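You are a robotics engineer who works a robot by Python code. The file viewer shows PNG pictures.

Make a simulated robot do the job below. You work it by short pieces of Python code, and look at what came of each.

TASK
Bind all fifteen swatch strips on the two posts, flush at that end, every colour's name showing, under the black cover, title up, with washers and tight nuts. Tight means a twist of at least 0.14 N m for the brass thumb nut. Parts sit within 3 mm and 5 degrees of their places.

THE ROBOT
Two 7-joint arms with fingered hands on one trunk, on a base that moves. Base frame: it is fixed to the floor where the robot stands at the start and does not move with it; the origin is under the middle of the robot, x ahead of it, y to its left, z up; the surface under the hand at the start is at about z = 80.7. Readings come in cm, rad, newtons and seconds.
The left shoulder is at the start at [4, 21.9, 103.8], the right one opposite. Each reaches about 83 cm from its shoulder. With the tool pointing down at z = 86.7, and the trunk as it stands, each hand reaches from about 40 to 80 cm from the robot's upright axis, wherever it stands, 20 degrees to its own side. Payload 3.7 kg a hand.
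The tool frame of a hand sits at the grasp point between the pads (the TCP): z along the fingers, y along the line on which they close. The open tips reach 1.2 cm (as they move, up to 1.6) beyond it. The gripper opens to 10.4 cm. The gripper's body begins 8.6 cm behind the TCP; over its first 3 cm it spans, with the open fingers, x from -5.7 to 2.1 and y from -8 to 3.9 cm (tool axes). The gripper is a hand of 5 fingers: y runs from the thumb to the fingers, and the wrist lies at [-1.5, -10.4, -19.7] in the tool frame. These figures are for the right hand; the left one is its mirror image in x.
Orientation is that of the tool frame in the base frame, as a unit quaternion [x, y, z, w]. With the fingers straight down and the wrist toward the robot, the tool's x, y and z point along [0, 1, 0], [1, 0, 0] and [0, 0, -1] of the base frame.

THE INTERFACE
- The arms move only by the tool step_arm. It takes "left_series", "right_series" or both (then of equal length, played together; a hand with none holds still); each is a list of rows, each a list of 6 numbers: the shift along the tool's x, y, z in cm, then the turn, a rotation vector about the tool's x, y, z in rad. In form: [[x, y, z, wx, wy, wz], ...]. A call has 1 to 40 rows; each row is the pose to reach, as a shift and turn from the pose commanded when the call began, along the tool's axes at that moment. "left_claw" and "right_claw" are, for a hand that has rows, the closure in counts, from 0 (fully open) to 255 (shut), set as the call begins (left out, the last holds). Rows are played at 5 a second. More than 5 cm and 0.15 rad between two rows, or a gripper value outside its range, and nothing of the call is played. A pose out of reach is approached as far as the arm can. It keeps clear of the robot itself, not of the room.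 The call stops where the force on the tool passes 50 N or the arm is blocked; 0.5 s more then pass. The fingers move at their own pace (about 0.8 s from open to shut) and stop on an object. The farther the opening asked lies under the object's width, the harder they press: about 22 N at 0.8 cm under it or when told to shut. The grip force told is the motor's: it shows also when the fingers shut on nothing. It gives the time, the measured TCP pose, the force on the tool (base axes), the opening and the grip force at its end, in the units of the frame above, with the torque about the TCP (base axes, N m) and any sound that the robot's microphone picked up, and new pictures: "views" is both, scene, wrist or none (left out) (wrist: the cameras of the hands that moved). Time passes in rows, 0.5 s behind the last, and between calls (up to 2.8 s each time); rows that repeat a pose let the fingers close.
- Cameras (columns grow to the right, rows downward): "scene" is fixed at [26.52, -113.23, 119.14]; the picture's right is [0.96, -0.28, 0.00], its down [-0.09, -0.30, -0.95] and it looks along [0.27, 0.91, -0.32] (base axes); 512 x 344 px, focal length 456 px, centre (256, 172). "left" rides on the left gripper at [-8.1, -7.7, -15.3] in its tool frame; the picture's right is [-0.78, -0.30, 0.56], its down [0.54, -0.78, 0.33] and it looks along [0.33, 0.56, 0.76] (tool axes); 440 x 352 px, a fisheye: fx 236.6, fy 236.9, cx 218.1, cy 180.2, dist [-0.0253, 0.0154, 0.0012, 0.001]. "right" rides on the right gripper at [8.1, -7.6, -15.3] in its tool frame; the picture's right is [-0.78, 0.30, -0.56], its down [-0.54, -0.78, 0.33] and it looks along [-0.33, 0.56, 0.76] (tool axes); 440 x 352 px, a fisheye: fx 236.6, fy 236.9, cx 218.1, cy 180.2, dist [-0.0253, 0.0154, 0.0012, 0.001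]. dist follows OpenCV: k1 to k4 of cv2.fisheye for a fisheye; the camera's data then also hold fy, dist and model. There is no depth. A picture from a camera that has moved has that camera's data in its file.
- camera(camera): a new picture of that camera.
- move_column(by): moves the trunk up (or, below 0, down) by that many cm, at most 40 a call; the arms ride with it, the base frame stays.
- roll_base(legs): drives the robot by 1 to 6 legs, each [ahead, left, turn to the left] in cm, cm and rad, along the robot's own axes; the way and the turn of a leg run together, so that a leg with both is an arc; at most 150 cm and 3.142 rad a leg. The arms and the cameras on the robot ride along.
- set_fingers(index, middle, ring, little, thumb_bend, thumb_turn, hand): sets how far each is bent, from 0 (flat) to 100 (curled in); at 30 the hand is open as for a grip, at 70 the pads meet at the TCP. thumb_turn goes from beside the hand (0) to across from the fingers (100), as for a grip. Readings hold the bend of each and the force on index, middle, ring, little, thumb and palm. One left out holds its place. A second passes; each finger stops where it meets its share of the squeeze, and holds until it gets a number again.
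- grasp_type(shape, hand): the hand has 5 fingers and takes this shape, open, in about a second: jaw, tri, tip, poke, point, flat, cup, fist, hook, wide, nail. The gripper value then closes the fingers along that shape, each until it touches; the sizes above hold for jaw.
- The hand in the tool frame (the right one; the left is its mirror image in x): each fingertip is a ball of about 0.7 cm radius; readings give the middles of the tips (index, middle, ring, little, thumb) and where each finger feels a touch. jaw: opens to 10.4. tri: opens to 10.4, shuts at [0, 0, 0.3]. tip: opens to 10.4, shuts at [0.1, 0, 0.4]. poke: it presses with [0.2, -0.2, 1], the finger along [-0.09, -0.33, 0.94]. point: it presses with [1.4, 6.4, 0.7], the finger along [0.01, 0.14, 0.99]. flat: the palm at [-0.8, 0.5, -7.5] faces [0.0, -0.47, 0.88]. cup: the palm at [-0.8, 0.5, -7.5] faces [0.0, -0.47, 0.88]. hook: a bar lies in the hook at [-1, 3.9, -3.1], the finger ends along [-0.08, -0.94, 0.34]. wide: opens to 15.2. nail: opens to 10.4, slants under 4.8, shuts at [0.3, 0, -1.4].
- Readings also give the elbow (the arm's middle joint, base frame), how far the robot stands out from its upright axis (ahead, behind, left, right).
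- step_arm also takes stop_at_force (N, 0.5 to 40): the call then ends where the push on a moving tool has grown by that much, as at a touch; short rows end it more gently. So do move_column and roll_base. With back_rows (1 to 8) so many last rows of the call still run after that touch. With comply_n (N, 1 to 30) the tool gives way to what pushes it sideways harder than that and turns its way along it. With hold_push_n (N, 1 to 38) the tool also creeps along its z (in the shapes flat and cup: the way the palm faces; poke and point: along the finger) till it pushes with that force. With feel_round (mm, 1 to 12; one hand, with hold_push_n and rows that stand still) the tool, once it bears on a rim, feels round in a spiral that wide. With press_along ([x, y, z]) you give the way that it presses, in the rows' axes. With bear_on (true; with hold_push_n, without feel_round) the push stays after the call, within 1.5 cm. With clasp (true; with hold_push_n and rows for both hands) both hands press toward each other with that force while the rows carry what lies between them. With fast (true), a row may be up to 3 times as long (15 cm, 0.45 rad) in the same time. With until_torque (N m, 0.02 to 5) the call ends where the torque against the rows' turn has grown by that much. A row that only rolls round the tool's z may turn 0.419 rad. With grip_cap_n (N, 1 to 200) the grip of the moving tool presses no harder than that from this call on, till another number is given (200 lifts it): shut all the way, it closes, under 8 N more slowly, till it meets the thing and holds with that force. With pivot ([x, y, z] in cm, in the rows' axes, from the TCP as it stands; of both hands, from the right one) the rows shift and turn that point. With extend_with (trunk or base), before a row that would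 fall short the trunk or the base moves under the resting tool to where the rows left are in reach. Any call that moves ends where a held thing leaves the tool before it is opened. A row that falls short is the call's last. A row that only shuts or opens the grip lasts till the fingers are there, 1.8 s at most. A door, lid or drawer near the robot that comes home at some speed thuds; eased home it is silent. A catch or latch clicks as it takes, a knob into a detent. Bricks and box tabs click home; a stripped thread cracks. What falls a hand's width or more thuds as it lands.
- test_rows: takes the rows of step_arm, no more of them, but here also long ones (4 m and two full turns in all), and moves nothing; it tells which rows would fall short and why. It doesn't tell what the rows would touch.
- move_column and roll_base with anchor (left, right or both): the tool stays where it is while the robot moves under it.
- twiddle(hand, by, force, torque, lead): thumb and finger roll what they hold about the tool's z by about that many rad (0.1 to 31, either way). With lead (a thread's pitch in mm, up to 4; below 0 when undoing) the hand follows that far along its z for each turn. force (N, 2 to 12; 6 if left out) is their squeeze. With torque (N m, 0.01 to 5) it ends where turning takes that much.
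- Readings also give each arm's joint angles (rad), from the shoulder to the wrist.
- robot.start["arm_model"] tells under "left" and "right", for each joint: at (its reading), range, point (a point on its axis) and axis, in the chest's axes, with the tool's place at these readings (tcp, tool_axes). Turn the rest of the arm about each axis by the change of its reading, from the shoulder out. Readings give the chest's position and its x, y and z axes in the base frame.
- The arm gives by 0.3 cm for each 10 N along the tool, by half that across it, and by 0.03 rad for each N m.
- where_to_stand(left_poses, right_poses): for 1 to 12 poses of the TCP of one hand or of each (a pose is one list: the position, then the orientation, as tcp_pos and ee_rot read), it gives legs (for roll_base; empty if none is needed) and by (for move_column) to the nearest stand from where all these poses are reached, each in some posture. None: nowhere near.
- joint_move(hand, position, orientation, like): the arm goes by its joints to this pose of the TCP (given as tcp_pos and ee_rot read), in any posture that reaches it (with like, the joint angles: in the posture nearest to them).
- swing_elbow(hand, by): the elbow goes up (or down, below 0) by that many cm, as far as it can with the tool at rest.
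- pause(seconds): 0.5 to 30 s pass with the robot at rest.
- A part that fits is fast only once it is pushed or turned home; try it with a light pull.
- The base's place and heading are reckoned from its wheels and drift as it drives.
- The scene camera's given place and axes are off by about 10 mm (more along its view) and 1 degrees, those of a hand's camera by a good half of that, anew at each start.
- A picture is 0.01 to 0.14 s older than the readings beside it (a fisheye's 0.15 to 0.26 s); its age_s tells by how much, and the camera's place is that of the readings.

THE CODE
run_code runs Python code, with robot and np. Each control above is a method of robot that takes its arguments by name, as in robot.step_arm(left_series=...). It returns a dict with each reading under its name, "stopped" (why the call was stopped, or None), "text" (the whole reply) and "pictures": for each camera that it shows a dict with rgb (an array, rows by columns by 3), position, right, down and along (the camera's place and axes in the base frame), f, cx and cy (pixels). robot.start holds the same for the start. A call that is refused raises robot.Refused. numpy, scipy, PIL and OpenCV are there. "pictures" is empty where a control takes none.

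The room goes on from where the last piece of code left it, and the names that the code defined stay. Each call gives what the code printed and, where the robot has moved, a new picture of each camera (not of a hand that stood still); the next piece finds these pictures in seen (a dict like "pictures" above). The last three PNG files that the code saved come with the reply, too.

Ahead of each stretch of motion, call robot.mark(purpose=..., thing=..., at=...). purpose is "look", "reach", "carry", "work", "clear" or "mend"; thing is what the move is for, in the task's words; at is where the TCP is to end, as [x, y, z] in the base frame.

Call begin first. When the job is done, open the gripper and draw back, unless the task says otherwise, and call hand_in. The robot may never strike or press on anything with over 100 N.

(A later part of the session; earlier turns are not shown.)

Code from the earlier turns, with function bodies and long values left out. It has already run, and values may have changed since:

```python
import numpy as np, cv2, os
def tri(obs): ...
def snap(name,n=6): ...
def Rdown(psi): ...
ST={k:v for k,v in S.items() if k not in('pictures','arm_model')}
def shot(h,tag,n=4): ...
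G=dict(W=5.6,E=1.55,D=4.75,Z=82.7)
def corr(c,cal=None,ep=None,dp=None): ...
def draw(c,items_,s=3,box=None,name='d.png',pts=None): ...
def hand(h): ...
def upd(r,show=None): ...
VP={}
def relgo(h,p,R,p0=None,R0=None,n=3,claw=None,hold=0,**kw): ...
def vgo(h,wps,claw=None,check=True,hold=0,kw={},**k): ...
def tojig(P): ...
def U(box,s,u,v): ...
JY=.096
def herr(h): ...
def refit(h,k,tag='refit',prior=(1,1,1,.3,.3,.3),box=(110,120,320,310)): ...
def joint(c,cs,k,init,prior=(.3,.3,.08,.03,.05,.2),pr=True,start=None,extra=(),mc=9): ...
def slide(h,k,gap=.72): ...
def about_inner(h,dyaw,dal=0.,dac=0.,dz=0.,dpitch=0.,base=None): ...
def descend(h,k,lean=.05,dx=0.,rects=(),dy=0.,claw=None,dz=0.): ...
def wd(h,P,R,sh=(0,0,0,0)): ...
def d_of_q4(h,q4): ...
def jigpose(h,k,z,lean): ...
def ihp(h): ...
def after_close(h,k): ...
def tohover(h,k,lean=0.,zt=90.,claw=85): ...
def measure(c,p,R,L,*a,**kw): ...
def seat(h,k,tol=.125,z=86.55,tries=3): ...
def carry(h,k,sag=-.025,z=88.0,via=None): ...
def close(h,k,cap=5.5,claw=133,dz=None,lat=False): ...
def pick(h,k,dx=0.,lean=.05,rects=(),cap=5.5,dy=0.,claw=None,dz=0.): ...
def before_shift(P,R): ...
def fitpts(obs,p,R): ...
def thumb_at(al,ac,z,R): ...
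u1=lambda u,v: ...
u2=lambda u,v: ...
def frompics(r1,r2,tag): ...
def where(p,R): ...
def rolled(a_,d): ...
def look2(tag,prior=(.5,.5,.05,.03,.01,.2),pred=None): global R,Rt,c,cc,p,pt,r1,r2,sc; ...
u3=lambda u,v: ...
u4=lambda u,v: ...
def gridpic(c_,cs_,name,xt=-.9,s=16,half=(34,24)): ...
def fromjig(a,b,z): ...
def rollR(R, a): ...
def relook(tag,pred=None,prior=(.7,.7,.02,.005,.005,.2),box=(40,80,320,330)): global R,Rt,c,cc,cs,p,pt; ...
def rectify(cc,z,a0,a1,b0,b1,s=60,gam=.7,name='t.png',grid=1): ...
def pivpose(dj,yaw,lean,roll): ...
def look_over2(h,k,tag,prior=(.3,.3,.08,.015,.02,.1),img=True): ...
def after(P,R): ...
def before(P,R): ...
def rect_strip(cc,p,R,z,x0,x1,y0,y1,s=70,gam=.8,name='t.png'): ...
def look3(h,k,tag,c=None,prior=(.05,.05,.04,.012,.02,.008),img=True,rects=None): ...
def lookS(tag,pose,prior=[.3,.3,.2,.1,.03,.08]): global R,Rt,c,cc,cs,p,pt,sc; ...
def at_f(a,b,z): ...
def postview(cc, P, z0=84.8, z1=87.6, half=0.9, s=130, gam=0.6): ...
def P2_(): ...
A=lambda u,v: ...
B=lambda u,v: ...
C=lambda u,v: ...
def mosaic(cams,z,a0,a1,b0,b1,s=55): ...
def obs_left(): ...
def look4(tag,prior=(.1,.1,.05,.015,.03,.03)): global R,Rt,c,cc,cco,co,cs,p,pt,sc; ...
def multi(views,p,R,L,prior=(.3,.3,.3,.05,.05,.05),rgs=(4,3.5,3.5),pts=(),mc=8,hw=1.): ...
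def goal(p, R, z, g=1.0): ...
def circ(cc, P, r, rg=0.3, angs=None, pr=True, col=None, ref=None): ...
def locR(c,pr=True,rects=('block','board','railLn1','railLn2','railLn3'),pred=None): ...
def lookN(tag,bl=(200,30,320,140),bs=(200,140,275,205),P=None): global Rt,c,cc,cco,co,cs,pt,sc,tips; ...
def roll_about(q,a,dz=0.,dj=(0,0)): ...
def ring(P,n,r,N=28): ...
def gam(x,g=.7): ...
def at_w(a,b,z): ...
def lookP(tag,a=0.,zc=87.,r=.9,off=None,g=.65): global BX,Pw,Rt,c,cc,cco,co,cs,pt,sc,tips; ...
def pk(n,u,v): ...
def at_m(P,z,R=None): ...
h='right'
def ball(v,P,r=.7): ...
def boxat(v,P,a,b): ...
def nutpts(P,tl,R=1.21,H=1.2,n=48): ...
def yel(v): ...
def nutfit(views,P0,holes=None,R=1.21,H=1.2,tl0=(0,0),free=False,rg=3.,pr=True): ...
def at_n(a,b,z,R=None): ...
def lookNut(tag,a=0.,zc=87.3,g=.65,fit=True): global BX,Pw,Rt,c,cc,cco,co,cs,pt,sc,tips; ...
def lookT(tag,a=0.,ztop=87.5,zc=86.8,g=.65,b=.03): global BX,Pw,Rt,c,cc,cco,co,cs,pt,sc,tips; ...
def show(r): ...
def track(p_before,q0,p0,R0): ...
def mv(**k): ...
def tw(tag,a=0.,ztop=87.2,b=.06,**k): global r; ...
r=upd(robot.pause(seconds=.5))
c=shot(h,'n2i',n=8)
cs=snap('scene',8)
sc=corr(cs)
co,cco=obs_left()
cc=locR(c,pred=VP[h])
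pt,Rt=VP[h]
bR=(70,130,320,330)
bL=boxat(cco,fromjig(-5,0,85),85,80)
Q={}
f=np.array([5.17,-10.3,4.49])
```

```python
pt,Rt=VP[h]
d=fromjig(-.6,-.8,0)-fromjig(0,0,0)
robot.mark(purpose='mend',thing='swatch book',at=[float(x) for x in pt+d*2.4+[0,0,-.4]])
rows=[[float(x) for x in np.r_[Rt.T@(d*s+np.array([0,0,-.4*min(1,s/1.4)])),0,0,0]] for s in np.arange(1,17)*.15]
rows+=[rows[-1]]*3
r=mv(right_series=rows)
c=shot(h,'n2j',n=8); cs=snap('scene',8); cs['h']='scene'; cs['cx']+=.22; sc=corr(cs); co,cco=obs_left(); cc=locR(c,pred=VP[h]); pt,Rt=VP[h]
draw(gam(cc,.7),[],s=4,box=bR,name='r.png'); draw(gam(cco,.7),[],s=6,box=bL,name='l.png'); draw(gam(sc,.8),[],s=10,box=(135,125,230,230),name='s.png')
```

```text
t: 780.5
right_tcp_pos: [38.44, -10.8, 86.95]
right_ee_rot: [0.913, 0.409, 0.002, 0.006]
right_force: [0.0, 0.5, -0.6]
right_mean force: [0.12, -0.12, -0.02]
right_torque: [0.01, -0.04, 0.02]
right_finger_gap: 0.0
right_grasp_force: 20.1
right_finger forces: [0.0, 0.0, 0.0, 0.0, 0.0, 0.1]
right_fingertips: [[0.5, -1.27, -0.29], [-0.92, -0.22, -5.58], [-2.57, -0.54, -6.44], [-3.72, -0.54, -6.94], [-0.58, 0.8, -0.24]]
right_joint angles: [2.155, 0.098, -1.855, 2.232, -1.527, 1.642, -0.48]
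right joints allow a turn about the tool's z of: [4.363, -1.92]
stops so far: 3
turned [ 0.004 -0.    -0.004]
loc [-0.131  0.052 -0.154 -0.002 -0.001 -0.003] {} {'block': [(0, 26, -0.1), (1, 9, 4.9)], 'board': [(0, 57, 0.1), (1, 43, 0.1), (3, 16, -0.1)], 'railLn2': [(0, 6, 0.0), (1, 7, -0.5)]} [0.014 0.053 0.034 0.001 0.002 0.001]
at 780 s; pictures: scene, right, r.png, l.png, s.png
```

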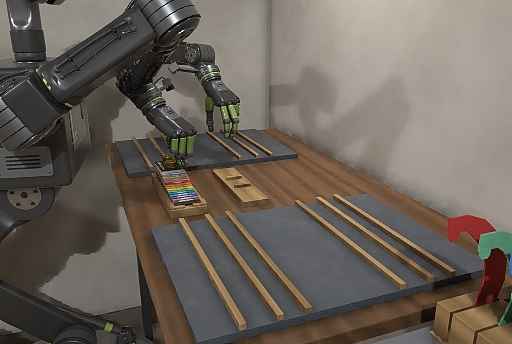

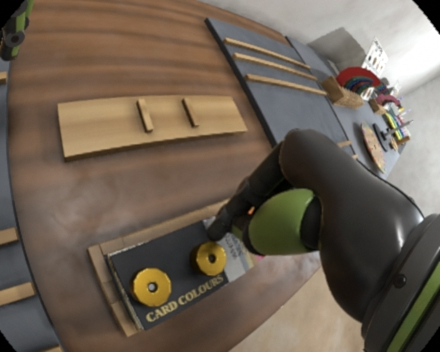

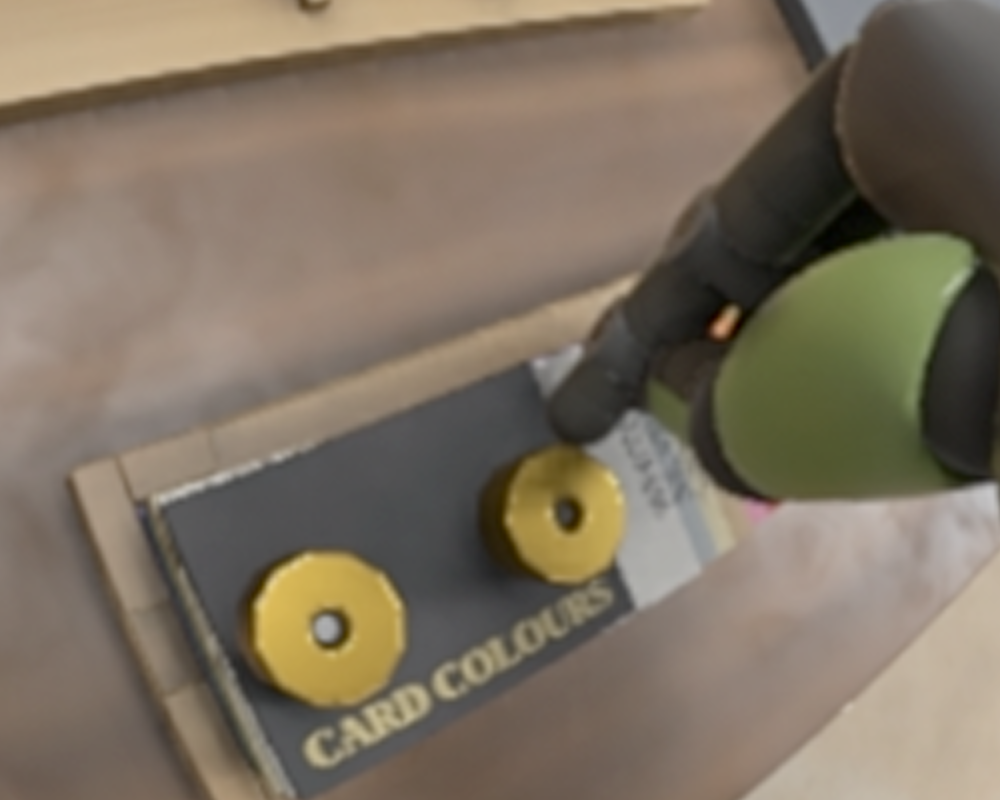

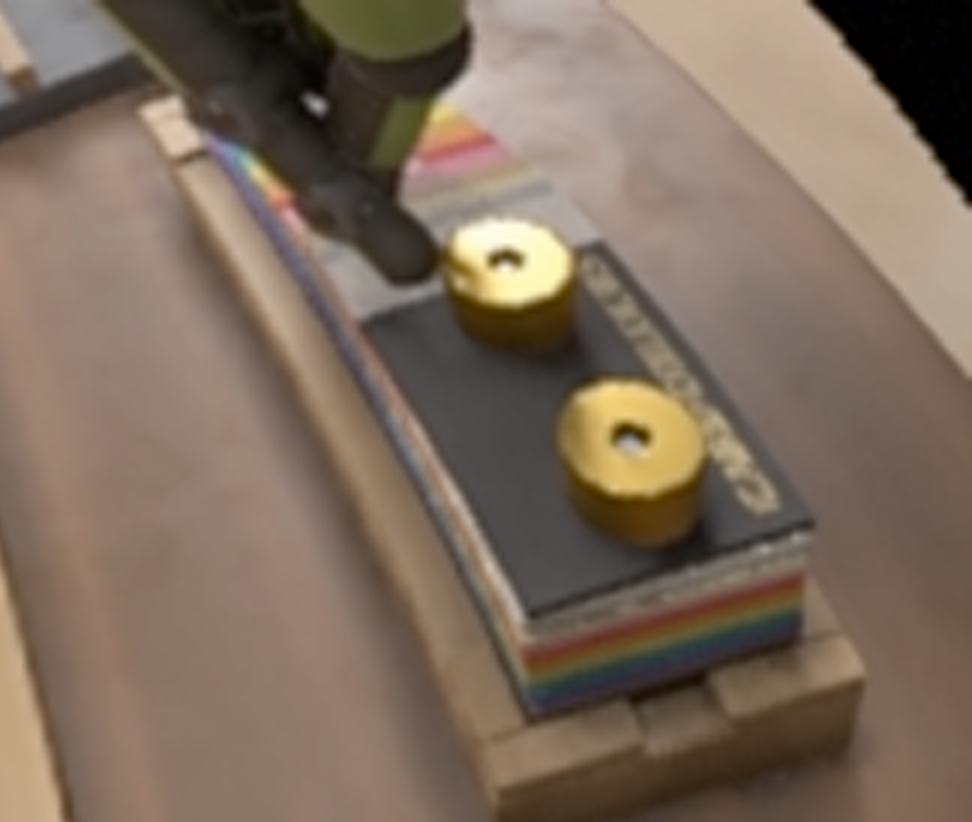

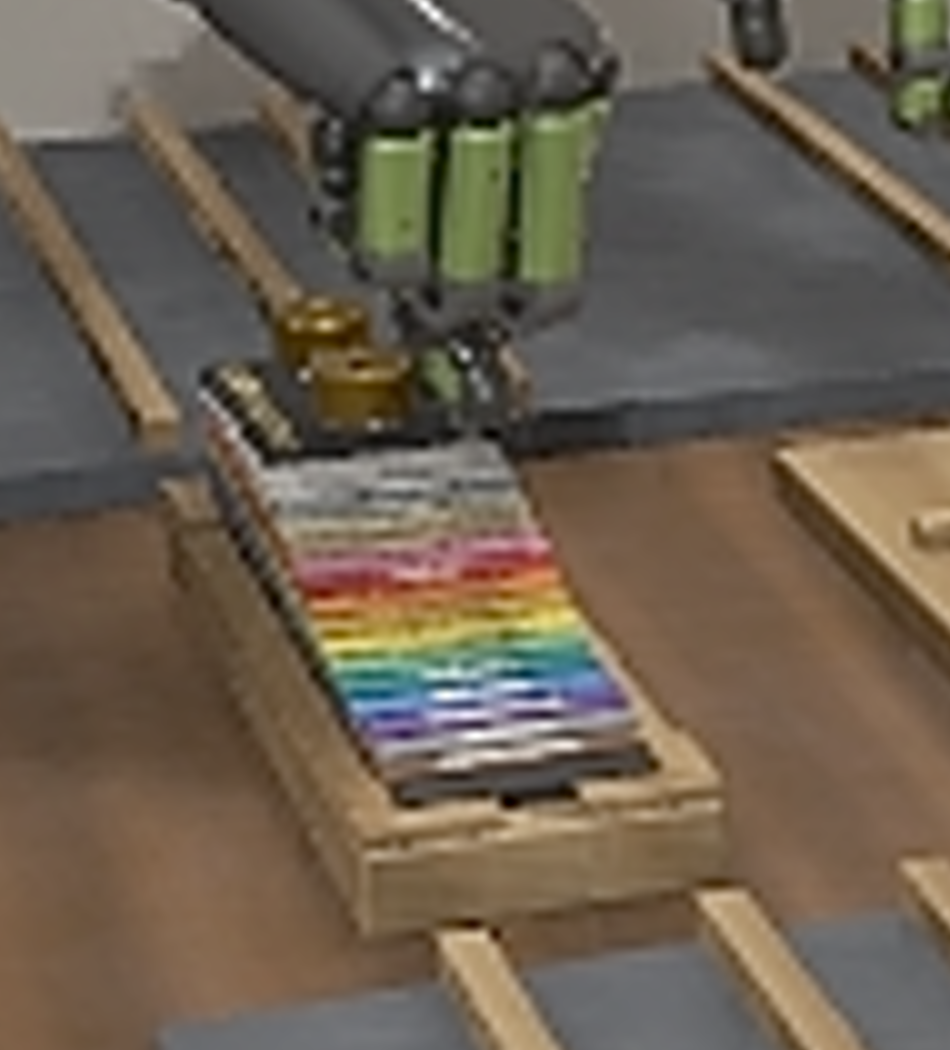

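```python
for nm,a,b in(('nutO',(329,629),(631,436)),('nutI',(567,514),(506,262))):
    P,res=tri([(cc,U(bR,4,*a)),(cco,U(bL,6,*b))]); Q[nm]=tojig(P); print(nm,np.round(tojig(P),2),res)
pt,Rt=VP[h]; psi_now=np.arctan2(Rt[1,1],Rt[0,1])
AI=-4.79+np.clip((Q['nutO'][0]+Q['nutI'][0]+4.79)/2,-.2,.2); BI=float(np.clip(Q['nutI'][1],-.2,.25)); print(AI,BI)
robot.mark(purpose='mend',thing='second brass thumb nut',at=[float(x) for x in fromjig(AI,BI,86.8)])
r=relgo(h,pt+[0,0,1.8],Rt,n=3,grip_cap_n=4)
PS2=JY+.35; R2=Rdown(PS2); off=np.array([.1,-.04,0])
r=vgo(h,[(fromjig(AI-.3,BI-.5,89.),Rdown(PS2-.35)),(fromjig(AI,BI,88.5)-R2@off,R2),(fromjig(AI,BI,87.7)-R2@off,R2)],claw=165,hold=3,kw=dict(grip_cap_n=200)); hand(h)
lookT('n2k',a=AI,ztop=87.12,b=BI)
```

```text
nutO [ 0.25  0.06 87.33] [array([-0. , -0.2]), array([ 0.1, -0. ])]
nutI [-4.6   0.09 87.2 ] [array([-0. , -0.4]), array([0.2, 0. ])]
-4.59 0.08954923586774578
right t 784.7 p [36.05 -8.56 88.01] psi 0.4491 tilt [0.003 0.001] F [0.5, 0.6, 0.0] gap 3.75 grip 0.1 q [ 2.09  0.48 -1.79  2.51 -1.95  1.18 -1.51] chest z 102.85
{'tcp_pos': [36.05, -8.56, 88.01], 'force': [0.5, 0.6, 0.0], 'finger_gap': 3.75, 'grasp_force': 0.1, 'bend': [56.0, 93.0, 95.0, 96.0, 56.0, 100.0], 'finger forces': [0.1, 0.0, 0.0, 0.0, 0.0, 0.0], 'fingertips': [[0.02, 2.48, 0.4], [-0.88, -0.4, -4.7], [-2.44, -0.75, -5.45], [-3.6, -0.78, -6.21], [-0.01, -2.64, 0.28]]}
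tcp z 87.79 nut top in tool [-0.01  0.01  0.67] tilt [ 0.0006  0.0031 -0.3509]
at 785 s; pictures: scene, right, r.png, l.png, s.png
```

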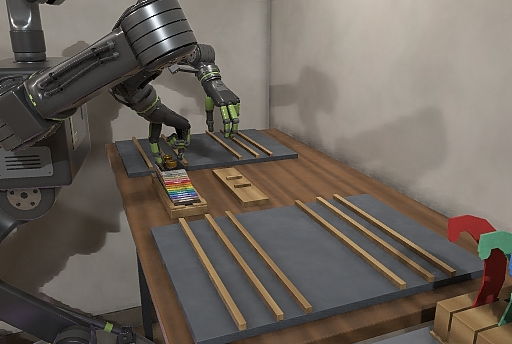

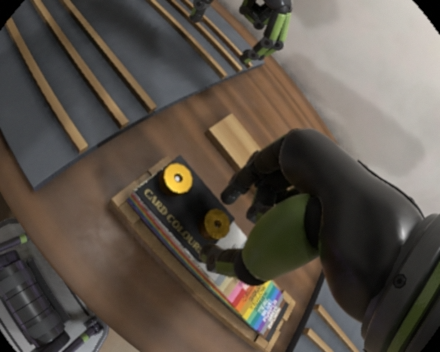

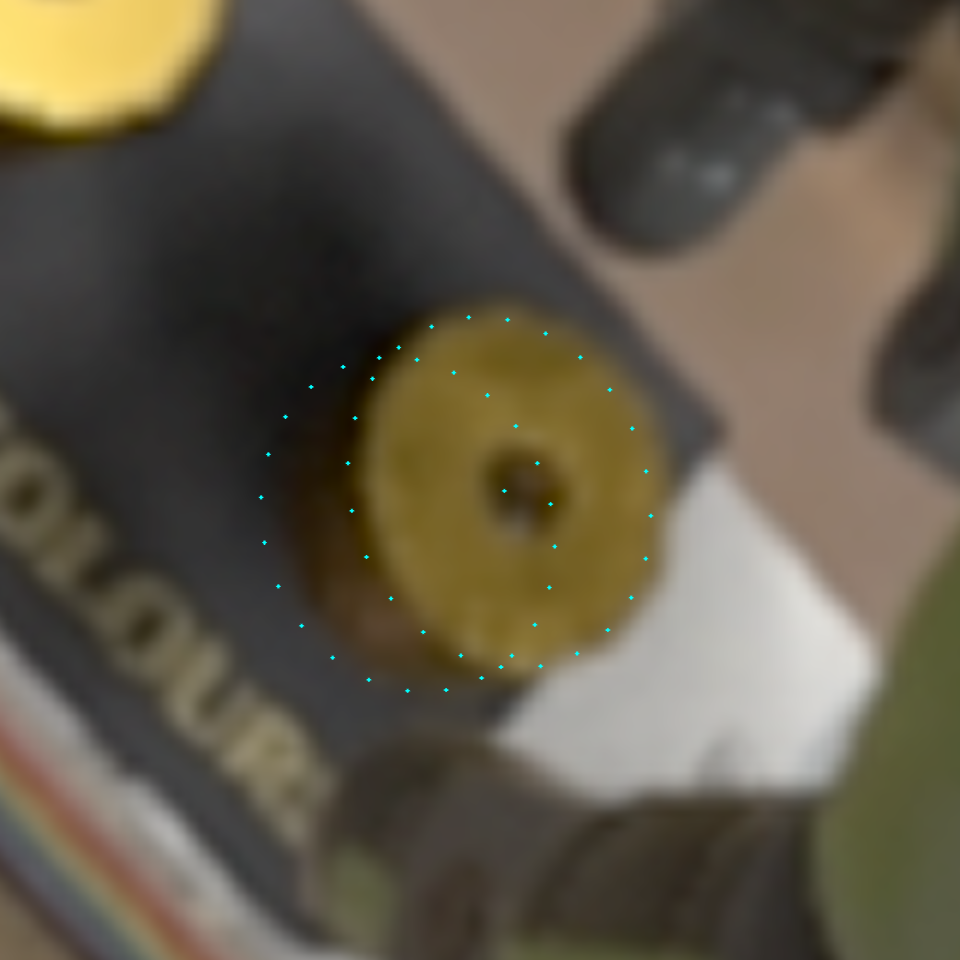

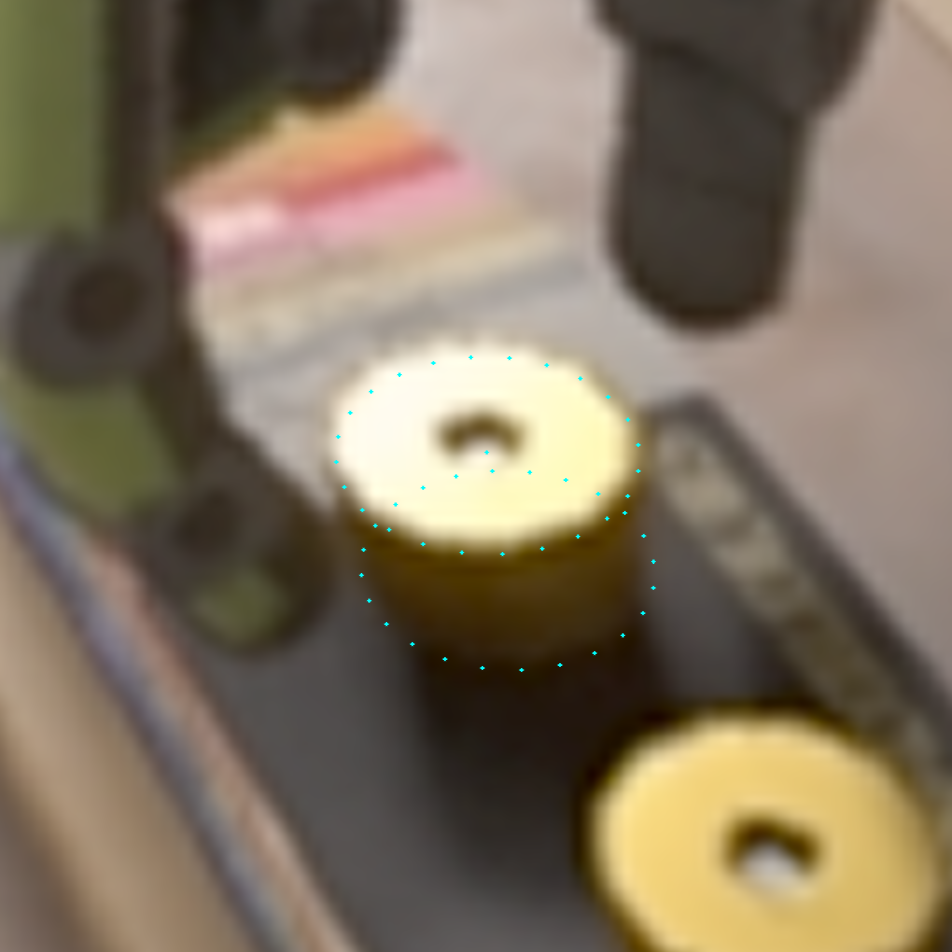

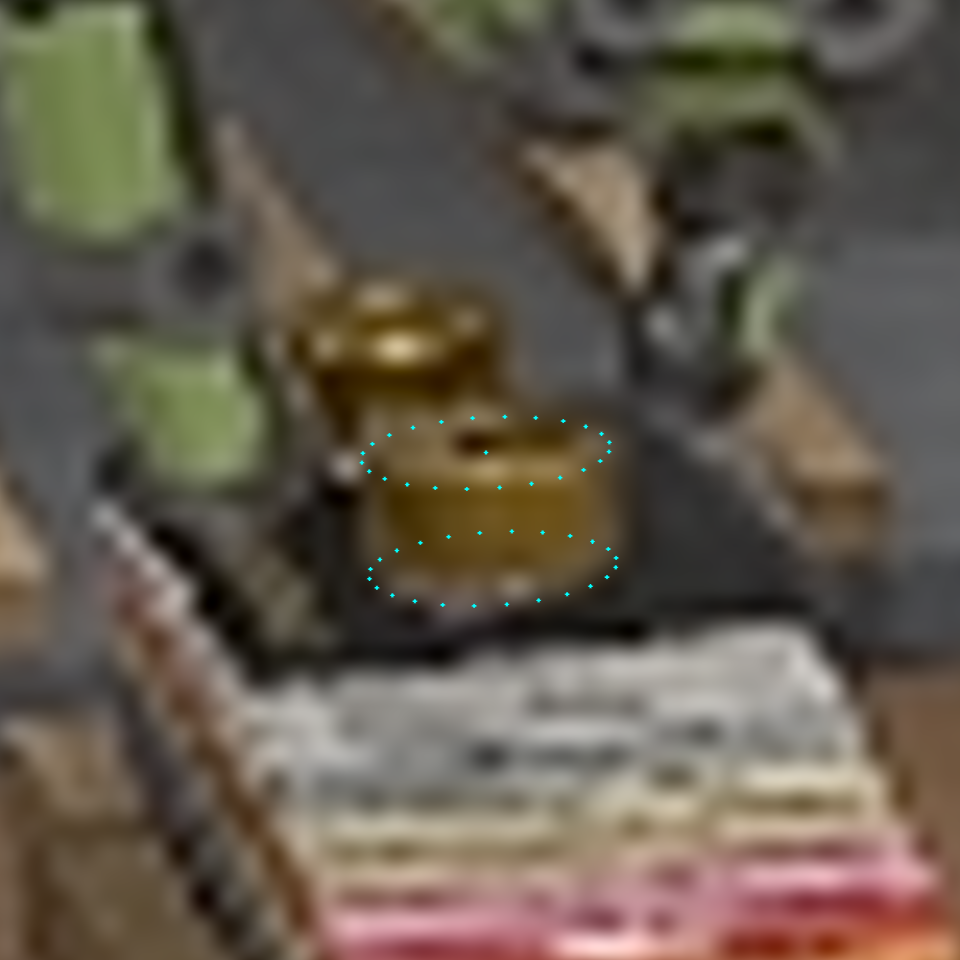

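```python
P0,res=tri([pk('r',525,492),pk('l',483,437)]); nt=Rt.T@(P0-pt); print(np.round(tojig(P0),2),res,np.round(nt,2))
lat=np.array([nt[0]-.14,nt[1]+.04,0]); print(lat); rows=[]
for z in (.25,.55,.78,.9,1.,1.1,1.2,1.3,1.4):
    rows.append([float(x) for x in np.r_[lat*min(1,z/.55)+[0,0,z],0,0,0]])
last=np.array(rows[-1]); rows+=[[float(x) for x in last-[0,0,.06,0,0,0]]]*2
r=mv(right_series=rows,stop_at_force=1.5,back_rows=2)
r=mv(right_series=[[0,0,0,0,0,0]]*2,right_claw=255,grip_cap_n=14)
lookT('n2l',a=float(tojig(P0)[0]),ztop=float(P0[2]),b=float(tojig(P0)[1]))
```

```text
[-4.65  0.08 87.26] [array([-0.4, -0. ]), array([-0.2, -0.2])] [-0.06 -0.    0.53]
[-0.20038152  0.03615814  0.        ]
t: 787.5
right_tcp_pos: [36.41, -8.67, 87.02]
right_ee_rot: [0.532, 0.847, 0.001, -0.001]
right_force: [-0.8, 0.1, -0.5]
right_torque: [0.0, 0.02, -0.03]
right_finger_gap: 3.71
right_grasp_force: 0.0
right_finger forces: [0.0, 0.1, 0.0, 0.1, 0.1, 0.0]
right_fingertips: [[0.02, 2.48, 0.4], [-0.88, -0.4, -4.7], [-2.44, -0.75, -5.45], [-3.6, -0.78, -6.21], [-0.01, -2.64, 0.28]]
right_joint angles: [2.061, 0.482, -1.817, 2.508, -2.004, 1.185, -1.499]
right joints allow a turn about the tool's z of: [6.283, -0.873]
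a touch in row 8; it went on from row 10
stops so far: 3
turned [0. 0. 0.]
t: 789.4
right_tcp_pos: [36.4, -8.68, 86.99]
right_ee_rot: [0.532, 0.847, 0.001, -0.001]
right_force: [0.9, -0.3, 0.4]
right_mean force: [0.13, -0.19, -0.06]
right_torque: [-0.03, -0.01, 0.03]
right_finger_gap: 1.69
right_grasp_force: 13.8
right_finger forces: [13.1, 0.0, 0.1, 0.0, 12.8, 0.1]
right_fingertips: [[0.05, 1.33, 0.26], [-0.96, -0.43, -5.55], [-2.52, -0.61, -6.3], [-3.64, -0.68, -6.9], [-0.03, -1.45, 0.23]]
right_touch: [[-0.04, 1.12, 0.27], -, -, -, [-0.02, -1.34, 0.2]]
right_joint angles: [2.059, 0.482, -1.819, 2.51, -2.004, 1.185, -1.497]
right joints allow a turn about the tool's z of: [6.283, -0.873]
stops so far: 3
turned [0. 0. 0.]
tcp z 86.7 nut top in tool [ 0.28 -0.17 -0.56] tilt [ 0.0018  0.004  -0.3503]
at 789 s; pictures: scene, right, r.png, l.png, s.png
```

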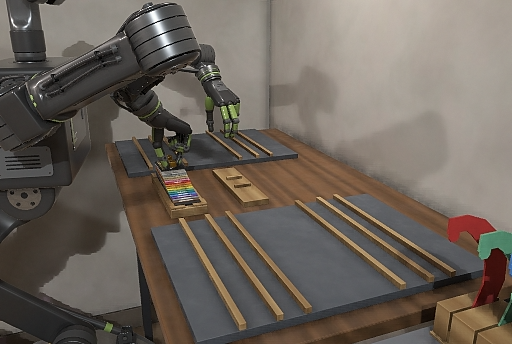

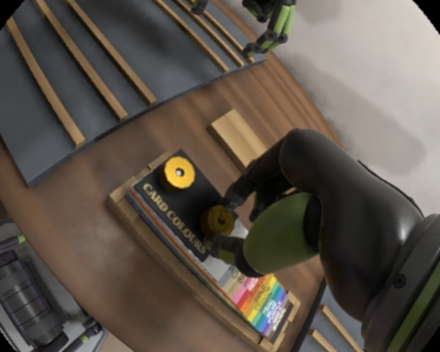

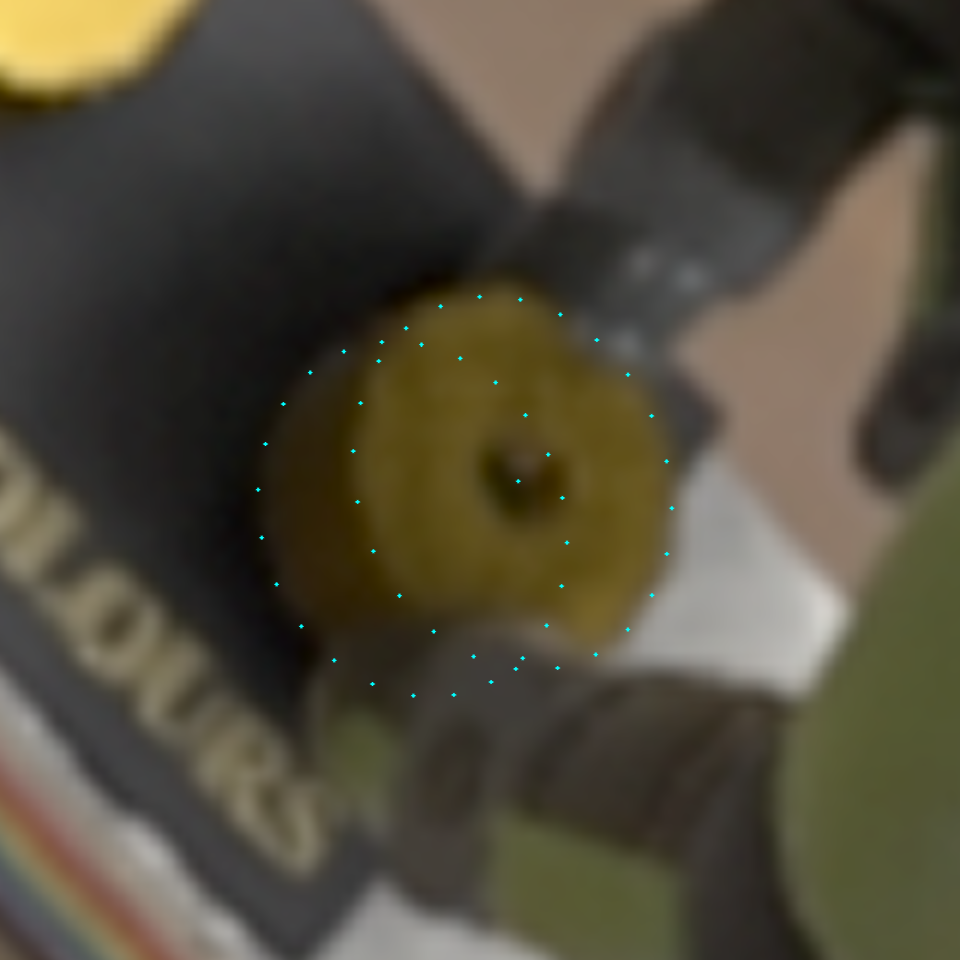

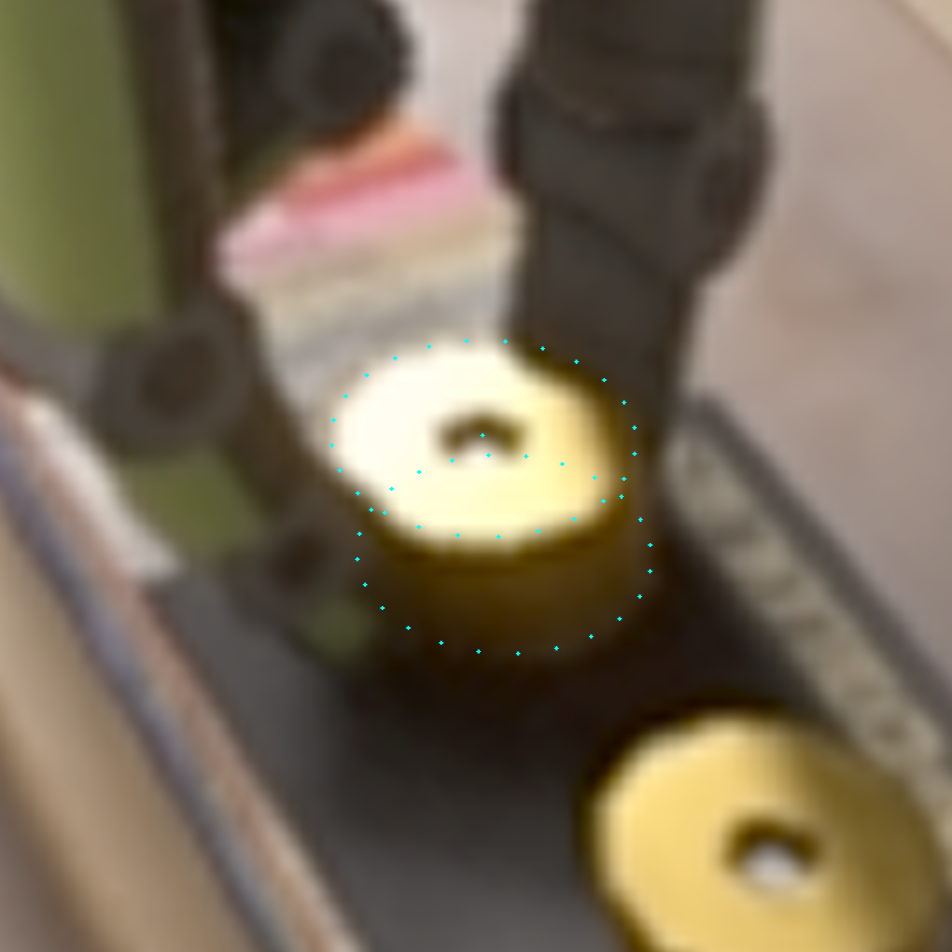

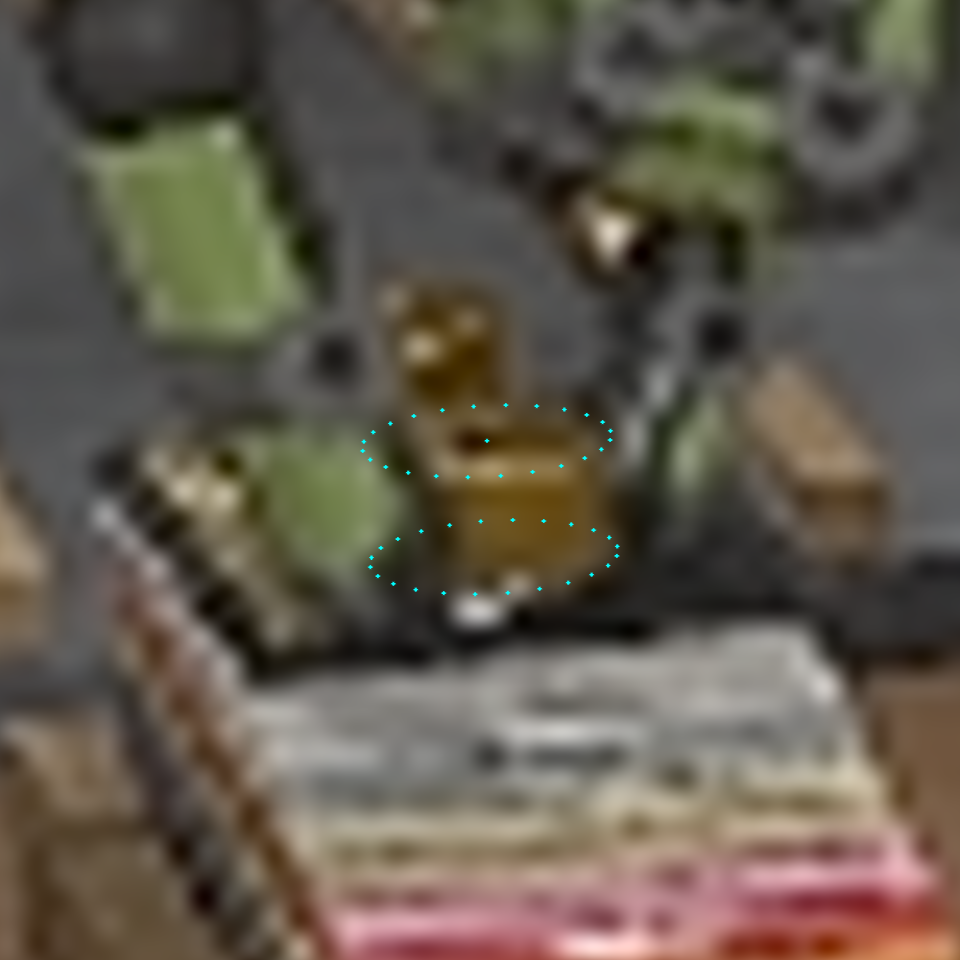

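```python
robot.mark(purpose='work',thing='second brass thumb nut',at=[float(x) for x in fromjig(AI,BI,86.8)])
rows=[[0,0,.01*(i+1),0,0,.07*(i+1)] for i in range(7)]
r=mv(right_series=rows,until_torque=.18,stop_at_force=6,pivot=[.08,-.05,0])
```

```text
t: 791.2
right_tcp_pos: [36.39, -8.82, 86.82]
right_ee_rot: [0.722, 0.692, 0.001, -0.001]
right_force: [-0.2, -1.2, -0.2]
right_torque: [-0.03, -0.02, 0.03]
right_finger_gap: 1.68
right_grasp_force: 14.1
right_finger forces: [12.7, 0.0, 0.0, 0.1, 12.9, 0.0]
right_fingertips: [[0.05, 1.33, 0.26], [-0.94, -0.27, -5.87], [-2.41, -0.52, -6.46], [-3.67, -0.61, -7.03], [-0.08, -1.58, 0.18]]
right_touch: [[-0.04, 0.99, 0.4], -, -, -, [-0.07, -1.35, 0.16]]
right_joint angles: [2.084, 0.26, -1.772, 2.456, -1.854, 1.496, -0.965]
right joints allow a turn about the tool's z of: [5.934, -1.396]
stops so far: 3
turned [-0.001 -0.     0.492]
at 791 s; pictures: scene, right
```

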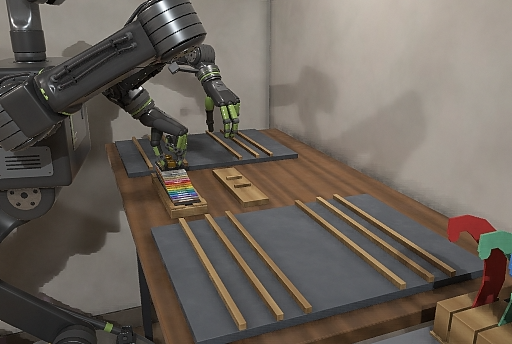

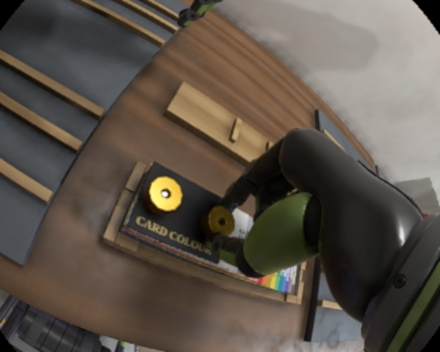

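```python
r=mv(right_series=[[0,0,-.06,0,0,0],[0,0,-.16,0,0,0]],right_claw=185,grip_cap_n=200)
tw('n2m',a=AI-.06,b=.08,ztop=87.15,by=10,force=8,torque=.11,lead=.1)
```

```text
t: 792.7
right_tcp_pos: [36.3, -8.73, 86.94]
right_ee_rot: [0.722, 0.692, 0.0, -0.002]
right_force: [0.7, 0.2, -0.1]
right_torque: [-0.03, -0.03, -0.01]
right_finger_gap: 3.07
right_grasp_force: 0.0
right_finger forces: [0.1, 0.0, 0.0, 0.0, 0.1, 0.1]
right_fingertips: [[0.03, 2.09, 0.43], [-0.86, -0.46, -5.01], [-2.49, -0.71, -5.58], [-3.62, -0.67, -6.21], [0.04, -2.13, 0.24]]
right_joint angles: [2.086, 0.26, -1.77, 2.452, -1.85, 1.494, -0.97]
right joints allow a turn about the tool's z of: [5.934, -1.396]
stops so far: 3
turned [ 0.003 -0.     0.   ]
STOPPED: the twist at the wrist rose to the torque asked for
t: 827.7
right_tcp_pos: [36.26, -8.77, 86.95]
right_ee_rot: [0.995, 0.103, 0.006, 0.0]
right_force: [-0.1, -0.4, 2.8]
right_mean force: [-0.16, 0.04, 1.47]
right_torque: [0.08, 0.0, -0.02]
right_finger_gap: 2.28
right_grasp_force: 0.2
right_finger forces: [0.0, 0.0, 0.1, 0.0, 2.3, 0.2]
right_fingertips: [[0.01, 1.93, 0.41], [-0.87, -0.37, -4.72], [-2.49, -0.71, -5.58], [-3.62, -0.67, -6.21], [-0.03, -2.18, 0.33]]
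right_touch: [-, -, -, -, [0.27, -2.41, 1.21]]
right_joint angles: [2.011, -0.035, -1.763, 1.984, -1.213, 1.869, 0.049]
stops so far: 3
fingers rolled: 3.089
strokes: 6
stopped: the twist at the wrist rose to the torque asked for
tcp z 86.7 nut top in tool [-0.03 -0.26 -0.45] tilt [-0.0089  0.0084  1.4607]
at 828 s; pictures: scene, right, r.png, l.png, s.png
```

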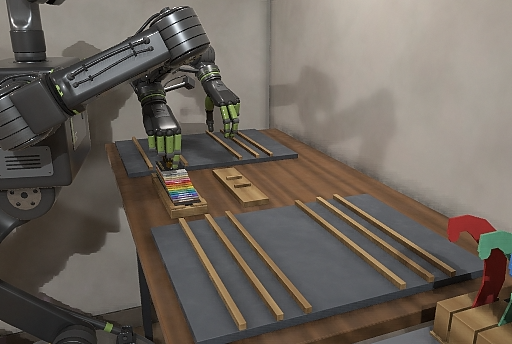

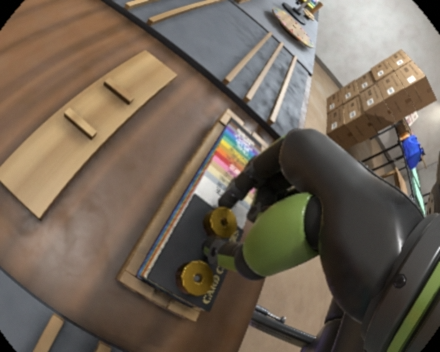

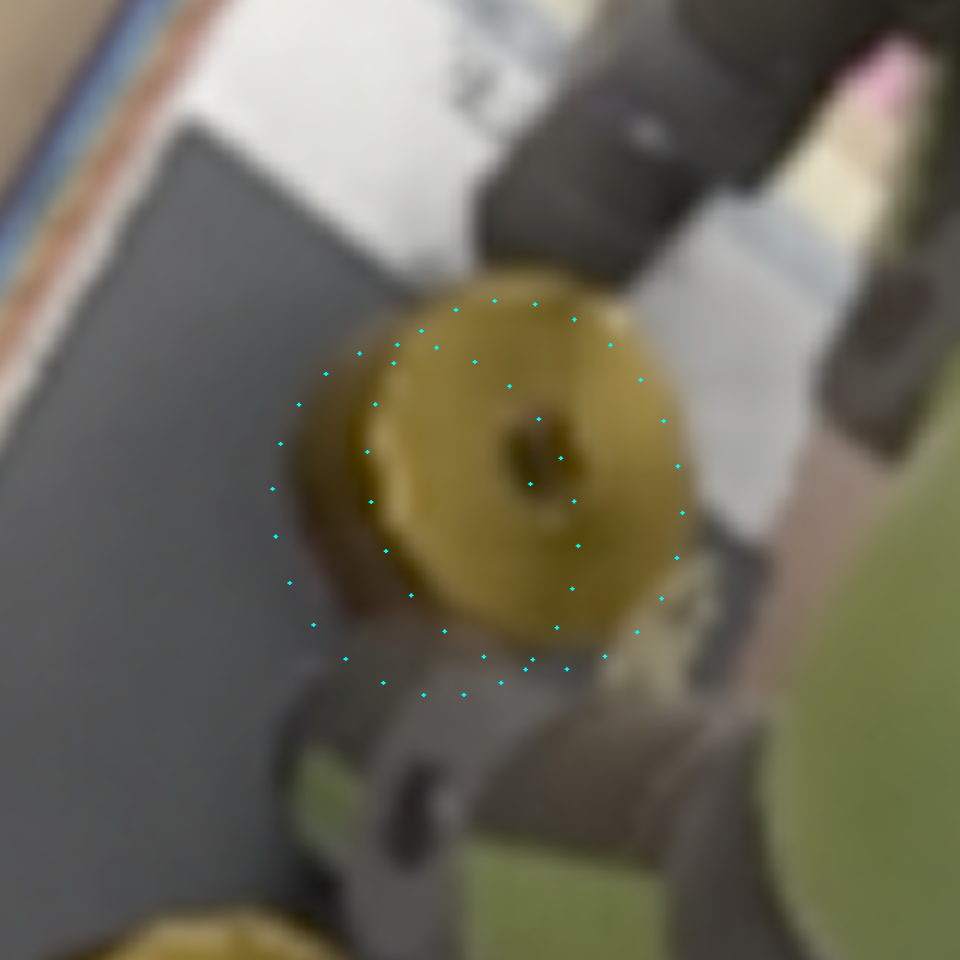

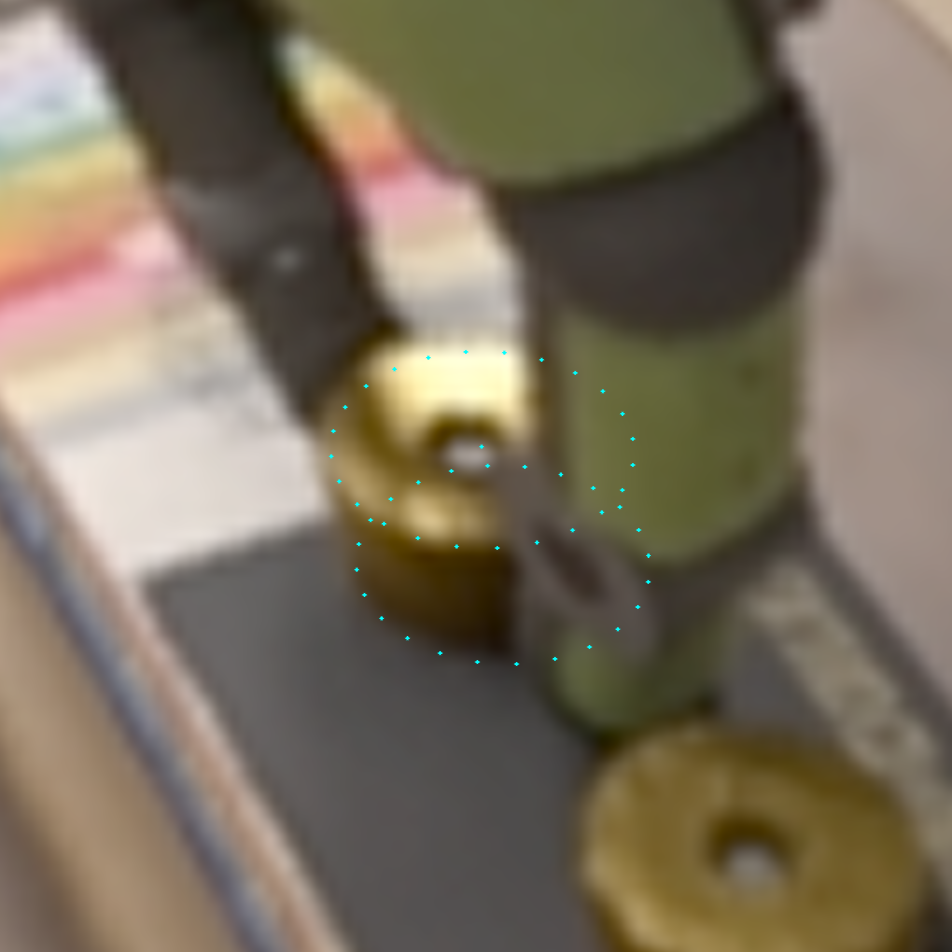

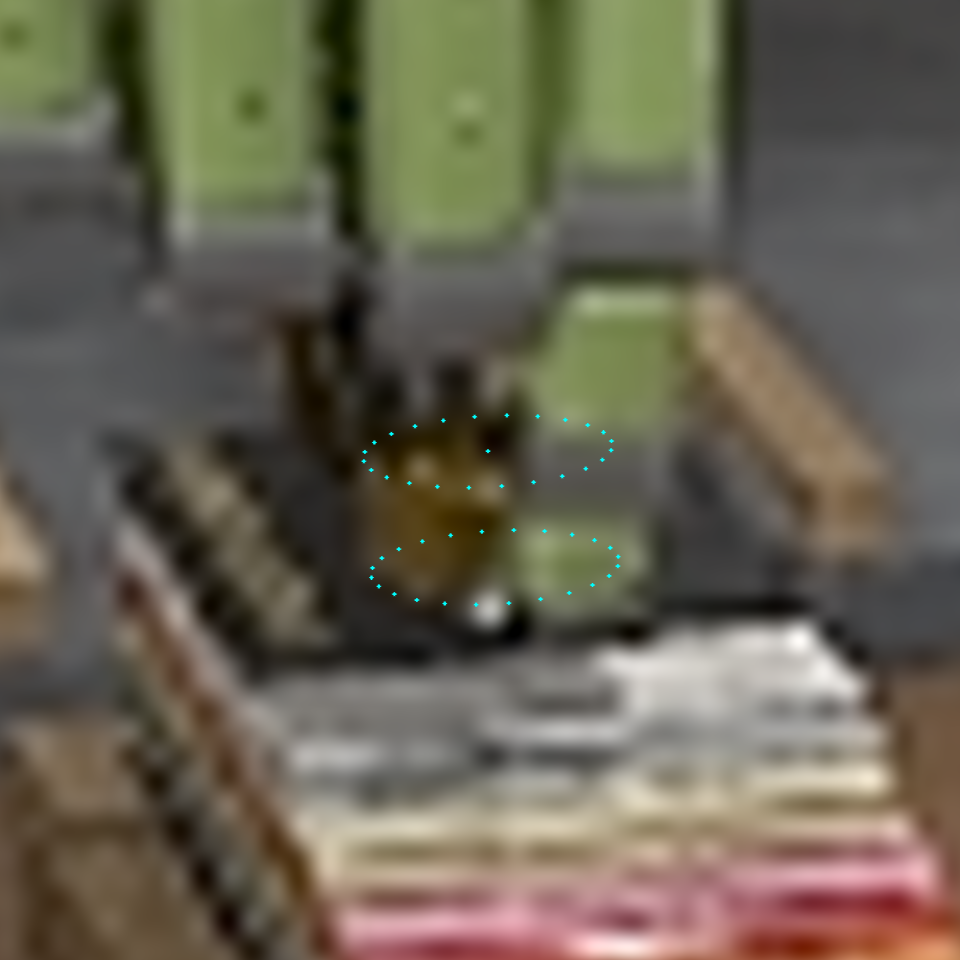

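```python
r=mv(right_series=[[-.1,-.08,-.05,0,0,0]]*2,right_claw=255,grip_cap_n=14)
ff=ST['right_finger forces']
rows=[[0,0,.008*(i+1),0,0,.06*(i+1)] for i in range(9)]
t=robot.test_rows(right_series=rows)['text']; print(t[:200])
if ff[0]>5 and ff[4]>5 and t.startswith('every') and np.linalg.norm(ST['right_force'])<4:
    r=mv(right_series=rows,until_torque=.18,stop_at_force=6,pivot=[.05,-.03,0])
```

```text
t: 828.6
right_tcp_pos: [36.15, -8.57, 86.96]
right_ee_rot: [0.995, 0.103, 0.006, 0.001]
right_force: [-1.6, -0.4, 0.8]
right_torque: [0.01, 0.02, 0.0]
right_finger_gap: 1.4
right_grasp_force: 13.9
right_finger forces: [10.0, 0.0, 0.0, 0.0, 10.0, 0.0]
right_fingertips: [[0.08, 1.28, 0.41], [-0.75, -0.34, -4.81], [-2.53, -0.69, -5.73], [-3.61, -0.83, -6.36], [0.02, -1.57, 0.21]]
right_touch: [[0.02, 1.11, 0.41], -, -, -, [-0.07, -1.29, 0.26]]
right_joint angles: [1.986, -0.033, -1.742, 1.984, -1.222, 1.897, 0.061]
right joints allow a turn about the tool's z of: [3.84, -1.571]
stops so far: 3
turned [-0.002 -0.    -0.   ]
every row is in reach
right fingertips at the last pose, as now bent (base frame): [[35.8, -9.9, 86.4], [35.4, -8.0, 91.7], [33.9, -7.1, 92.6], [32.9, -6.7, 93.2], [36.6, -7.2, 86.6]]
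STOPPED: stopped in row 8 (right hand): the torque grew by the amount asked; the commanded pose is now the measured one
t: 830.8
right_tcp_pos: [36.38, -8.85, 86.96]
right_ee_rot: [0.994, -0.111, 0.007, 0.006]
right_force: [3.9, -2.9, 0.8]
right_torque: [-0.02, 0.01, 0.07]
right_finger_gap: 0.82
right_grasp_force: 14.1
right_finger forces: [21.6, 0.0, 0.0, 0.1, 16.0, 0.0]
right_fingertips: [[0.11, 0.82, 0.37], [-0.75, -0.24, -5.83], [-2.56, -0.5, -6.51], [-3.6, -0.65, -6.92], [-1.01, -1.49, 0.26]]
right_touch: [[0.15, 0.83, 0.22], -, -, -, [-0.87, -1.31, 0.2]]
right_joint angles: [1.939, -0.026, -1.758, 1.834, -1.051, 1.918, 0.354]
right joints allow a turn about the tool's z of: [3.84, -2.094]
stops so far: 3
stopped in row 8 (right hand): the torque grew by the amount asked; the commanded pose is now the measured one
turned [-0.013  0.001  0.429]
at 831 s; pictures: scene, right
```

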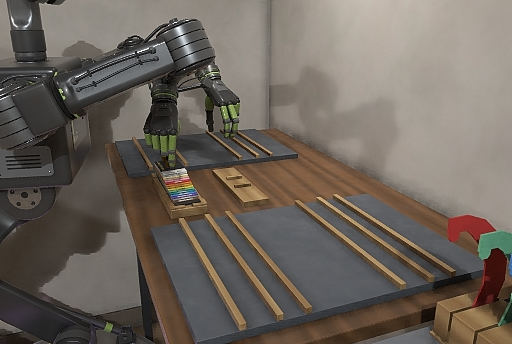

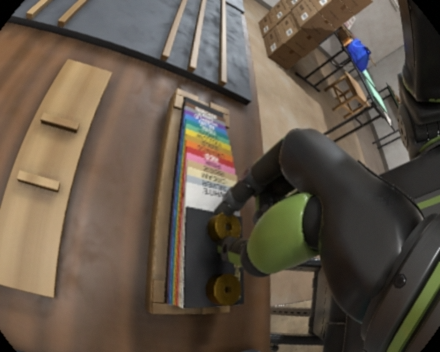

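```python
c0=shot(h,'n2n',n=4); co0=shot('left','n2n_l',n=4); s0=snap('scene',4)
r=mv(right_series=[[0,0,-.05,0,0,0],[0,0,-.1,0,0,0],[0,0,-.1,0,0,0]],right_claw=172,grip_cap_n=200)
lookT('n2o',a=AI-.06,b=.08,ztop=87.15)
from PIL import Image
a=np.array(Image.fromarray(np.clip(gam(c0,.7)['rgb'],0,255).astype(np.uint8)[150:320,150:290]).resize((700,850),Image.BICUBIC))
b=np.array(Image.fromarray(np.clip(gam(s0,.8)['rgb'],0,255).astype(np.uint8)[135:220,145:215]).resize((700,850),Image.BICUBIC))
Image.fromarray(np.concatenate([a,b],1)).save('s.png')
```

```text
t: 833.2
right_tcp_pos: [36.3, -8.71, 86.95]
right_ee_rot: [0.994, -0.111, 0.006, 0.004]
right_force: [0.3, 0.3, -0.3]
right_torque: [0.01, -0.04, 0.03]
right_finger_gap: 3.5
right_grasp_force: 0.0
right_finger forces: [0.0, 0.1, 0.0, 0.0, 0.0, 0.1]
right_fingertips: [[0.0, 2.38, 0.38], [-0.78, -0.46, -4.79], [-2.48, -0.67, -5.65], [-3.64, -0.8, -6.13], [-0.06, -2.52, 0.36]]
right_joint angles: [1.937, -0.026, -1.758, 1.831, -1.051, 1.916, 0.351]
right joints allow a turn about the tool's z of: [4.189, -3.142]
stops so far: 3
turned [ 0.004 -0.002  0.   ]
tcp z 86.74 nut top in tool [-0.23 -0.23 -0.41] tilt [-0.0153  0.0025  1.8901]
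at 833 s; pictures: scene, right, r.png, l.png, s.png
```

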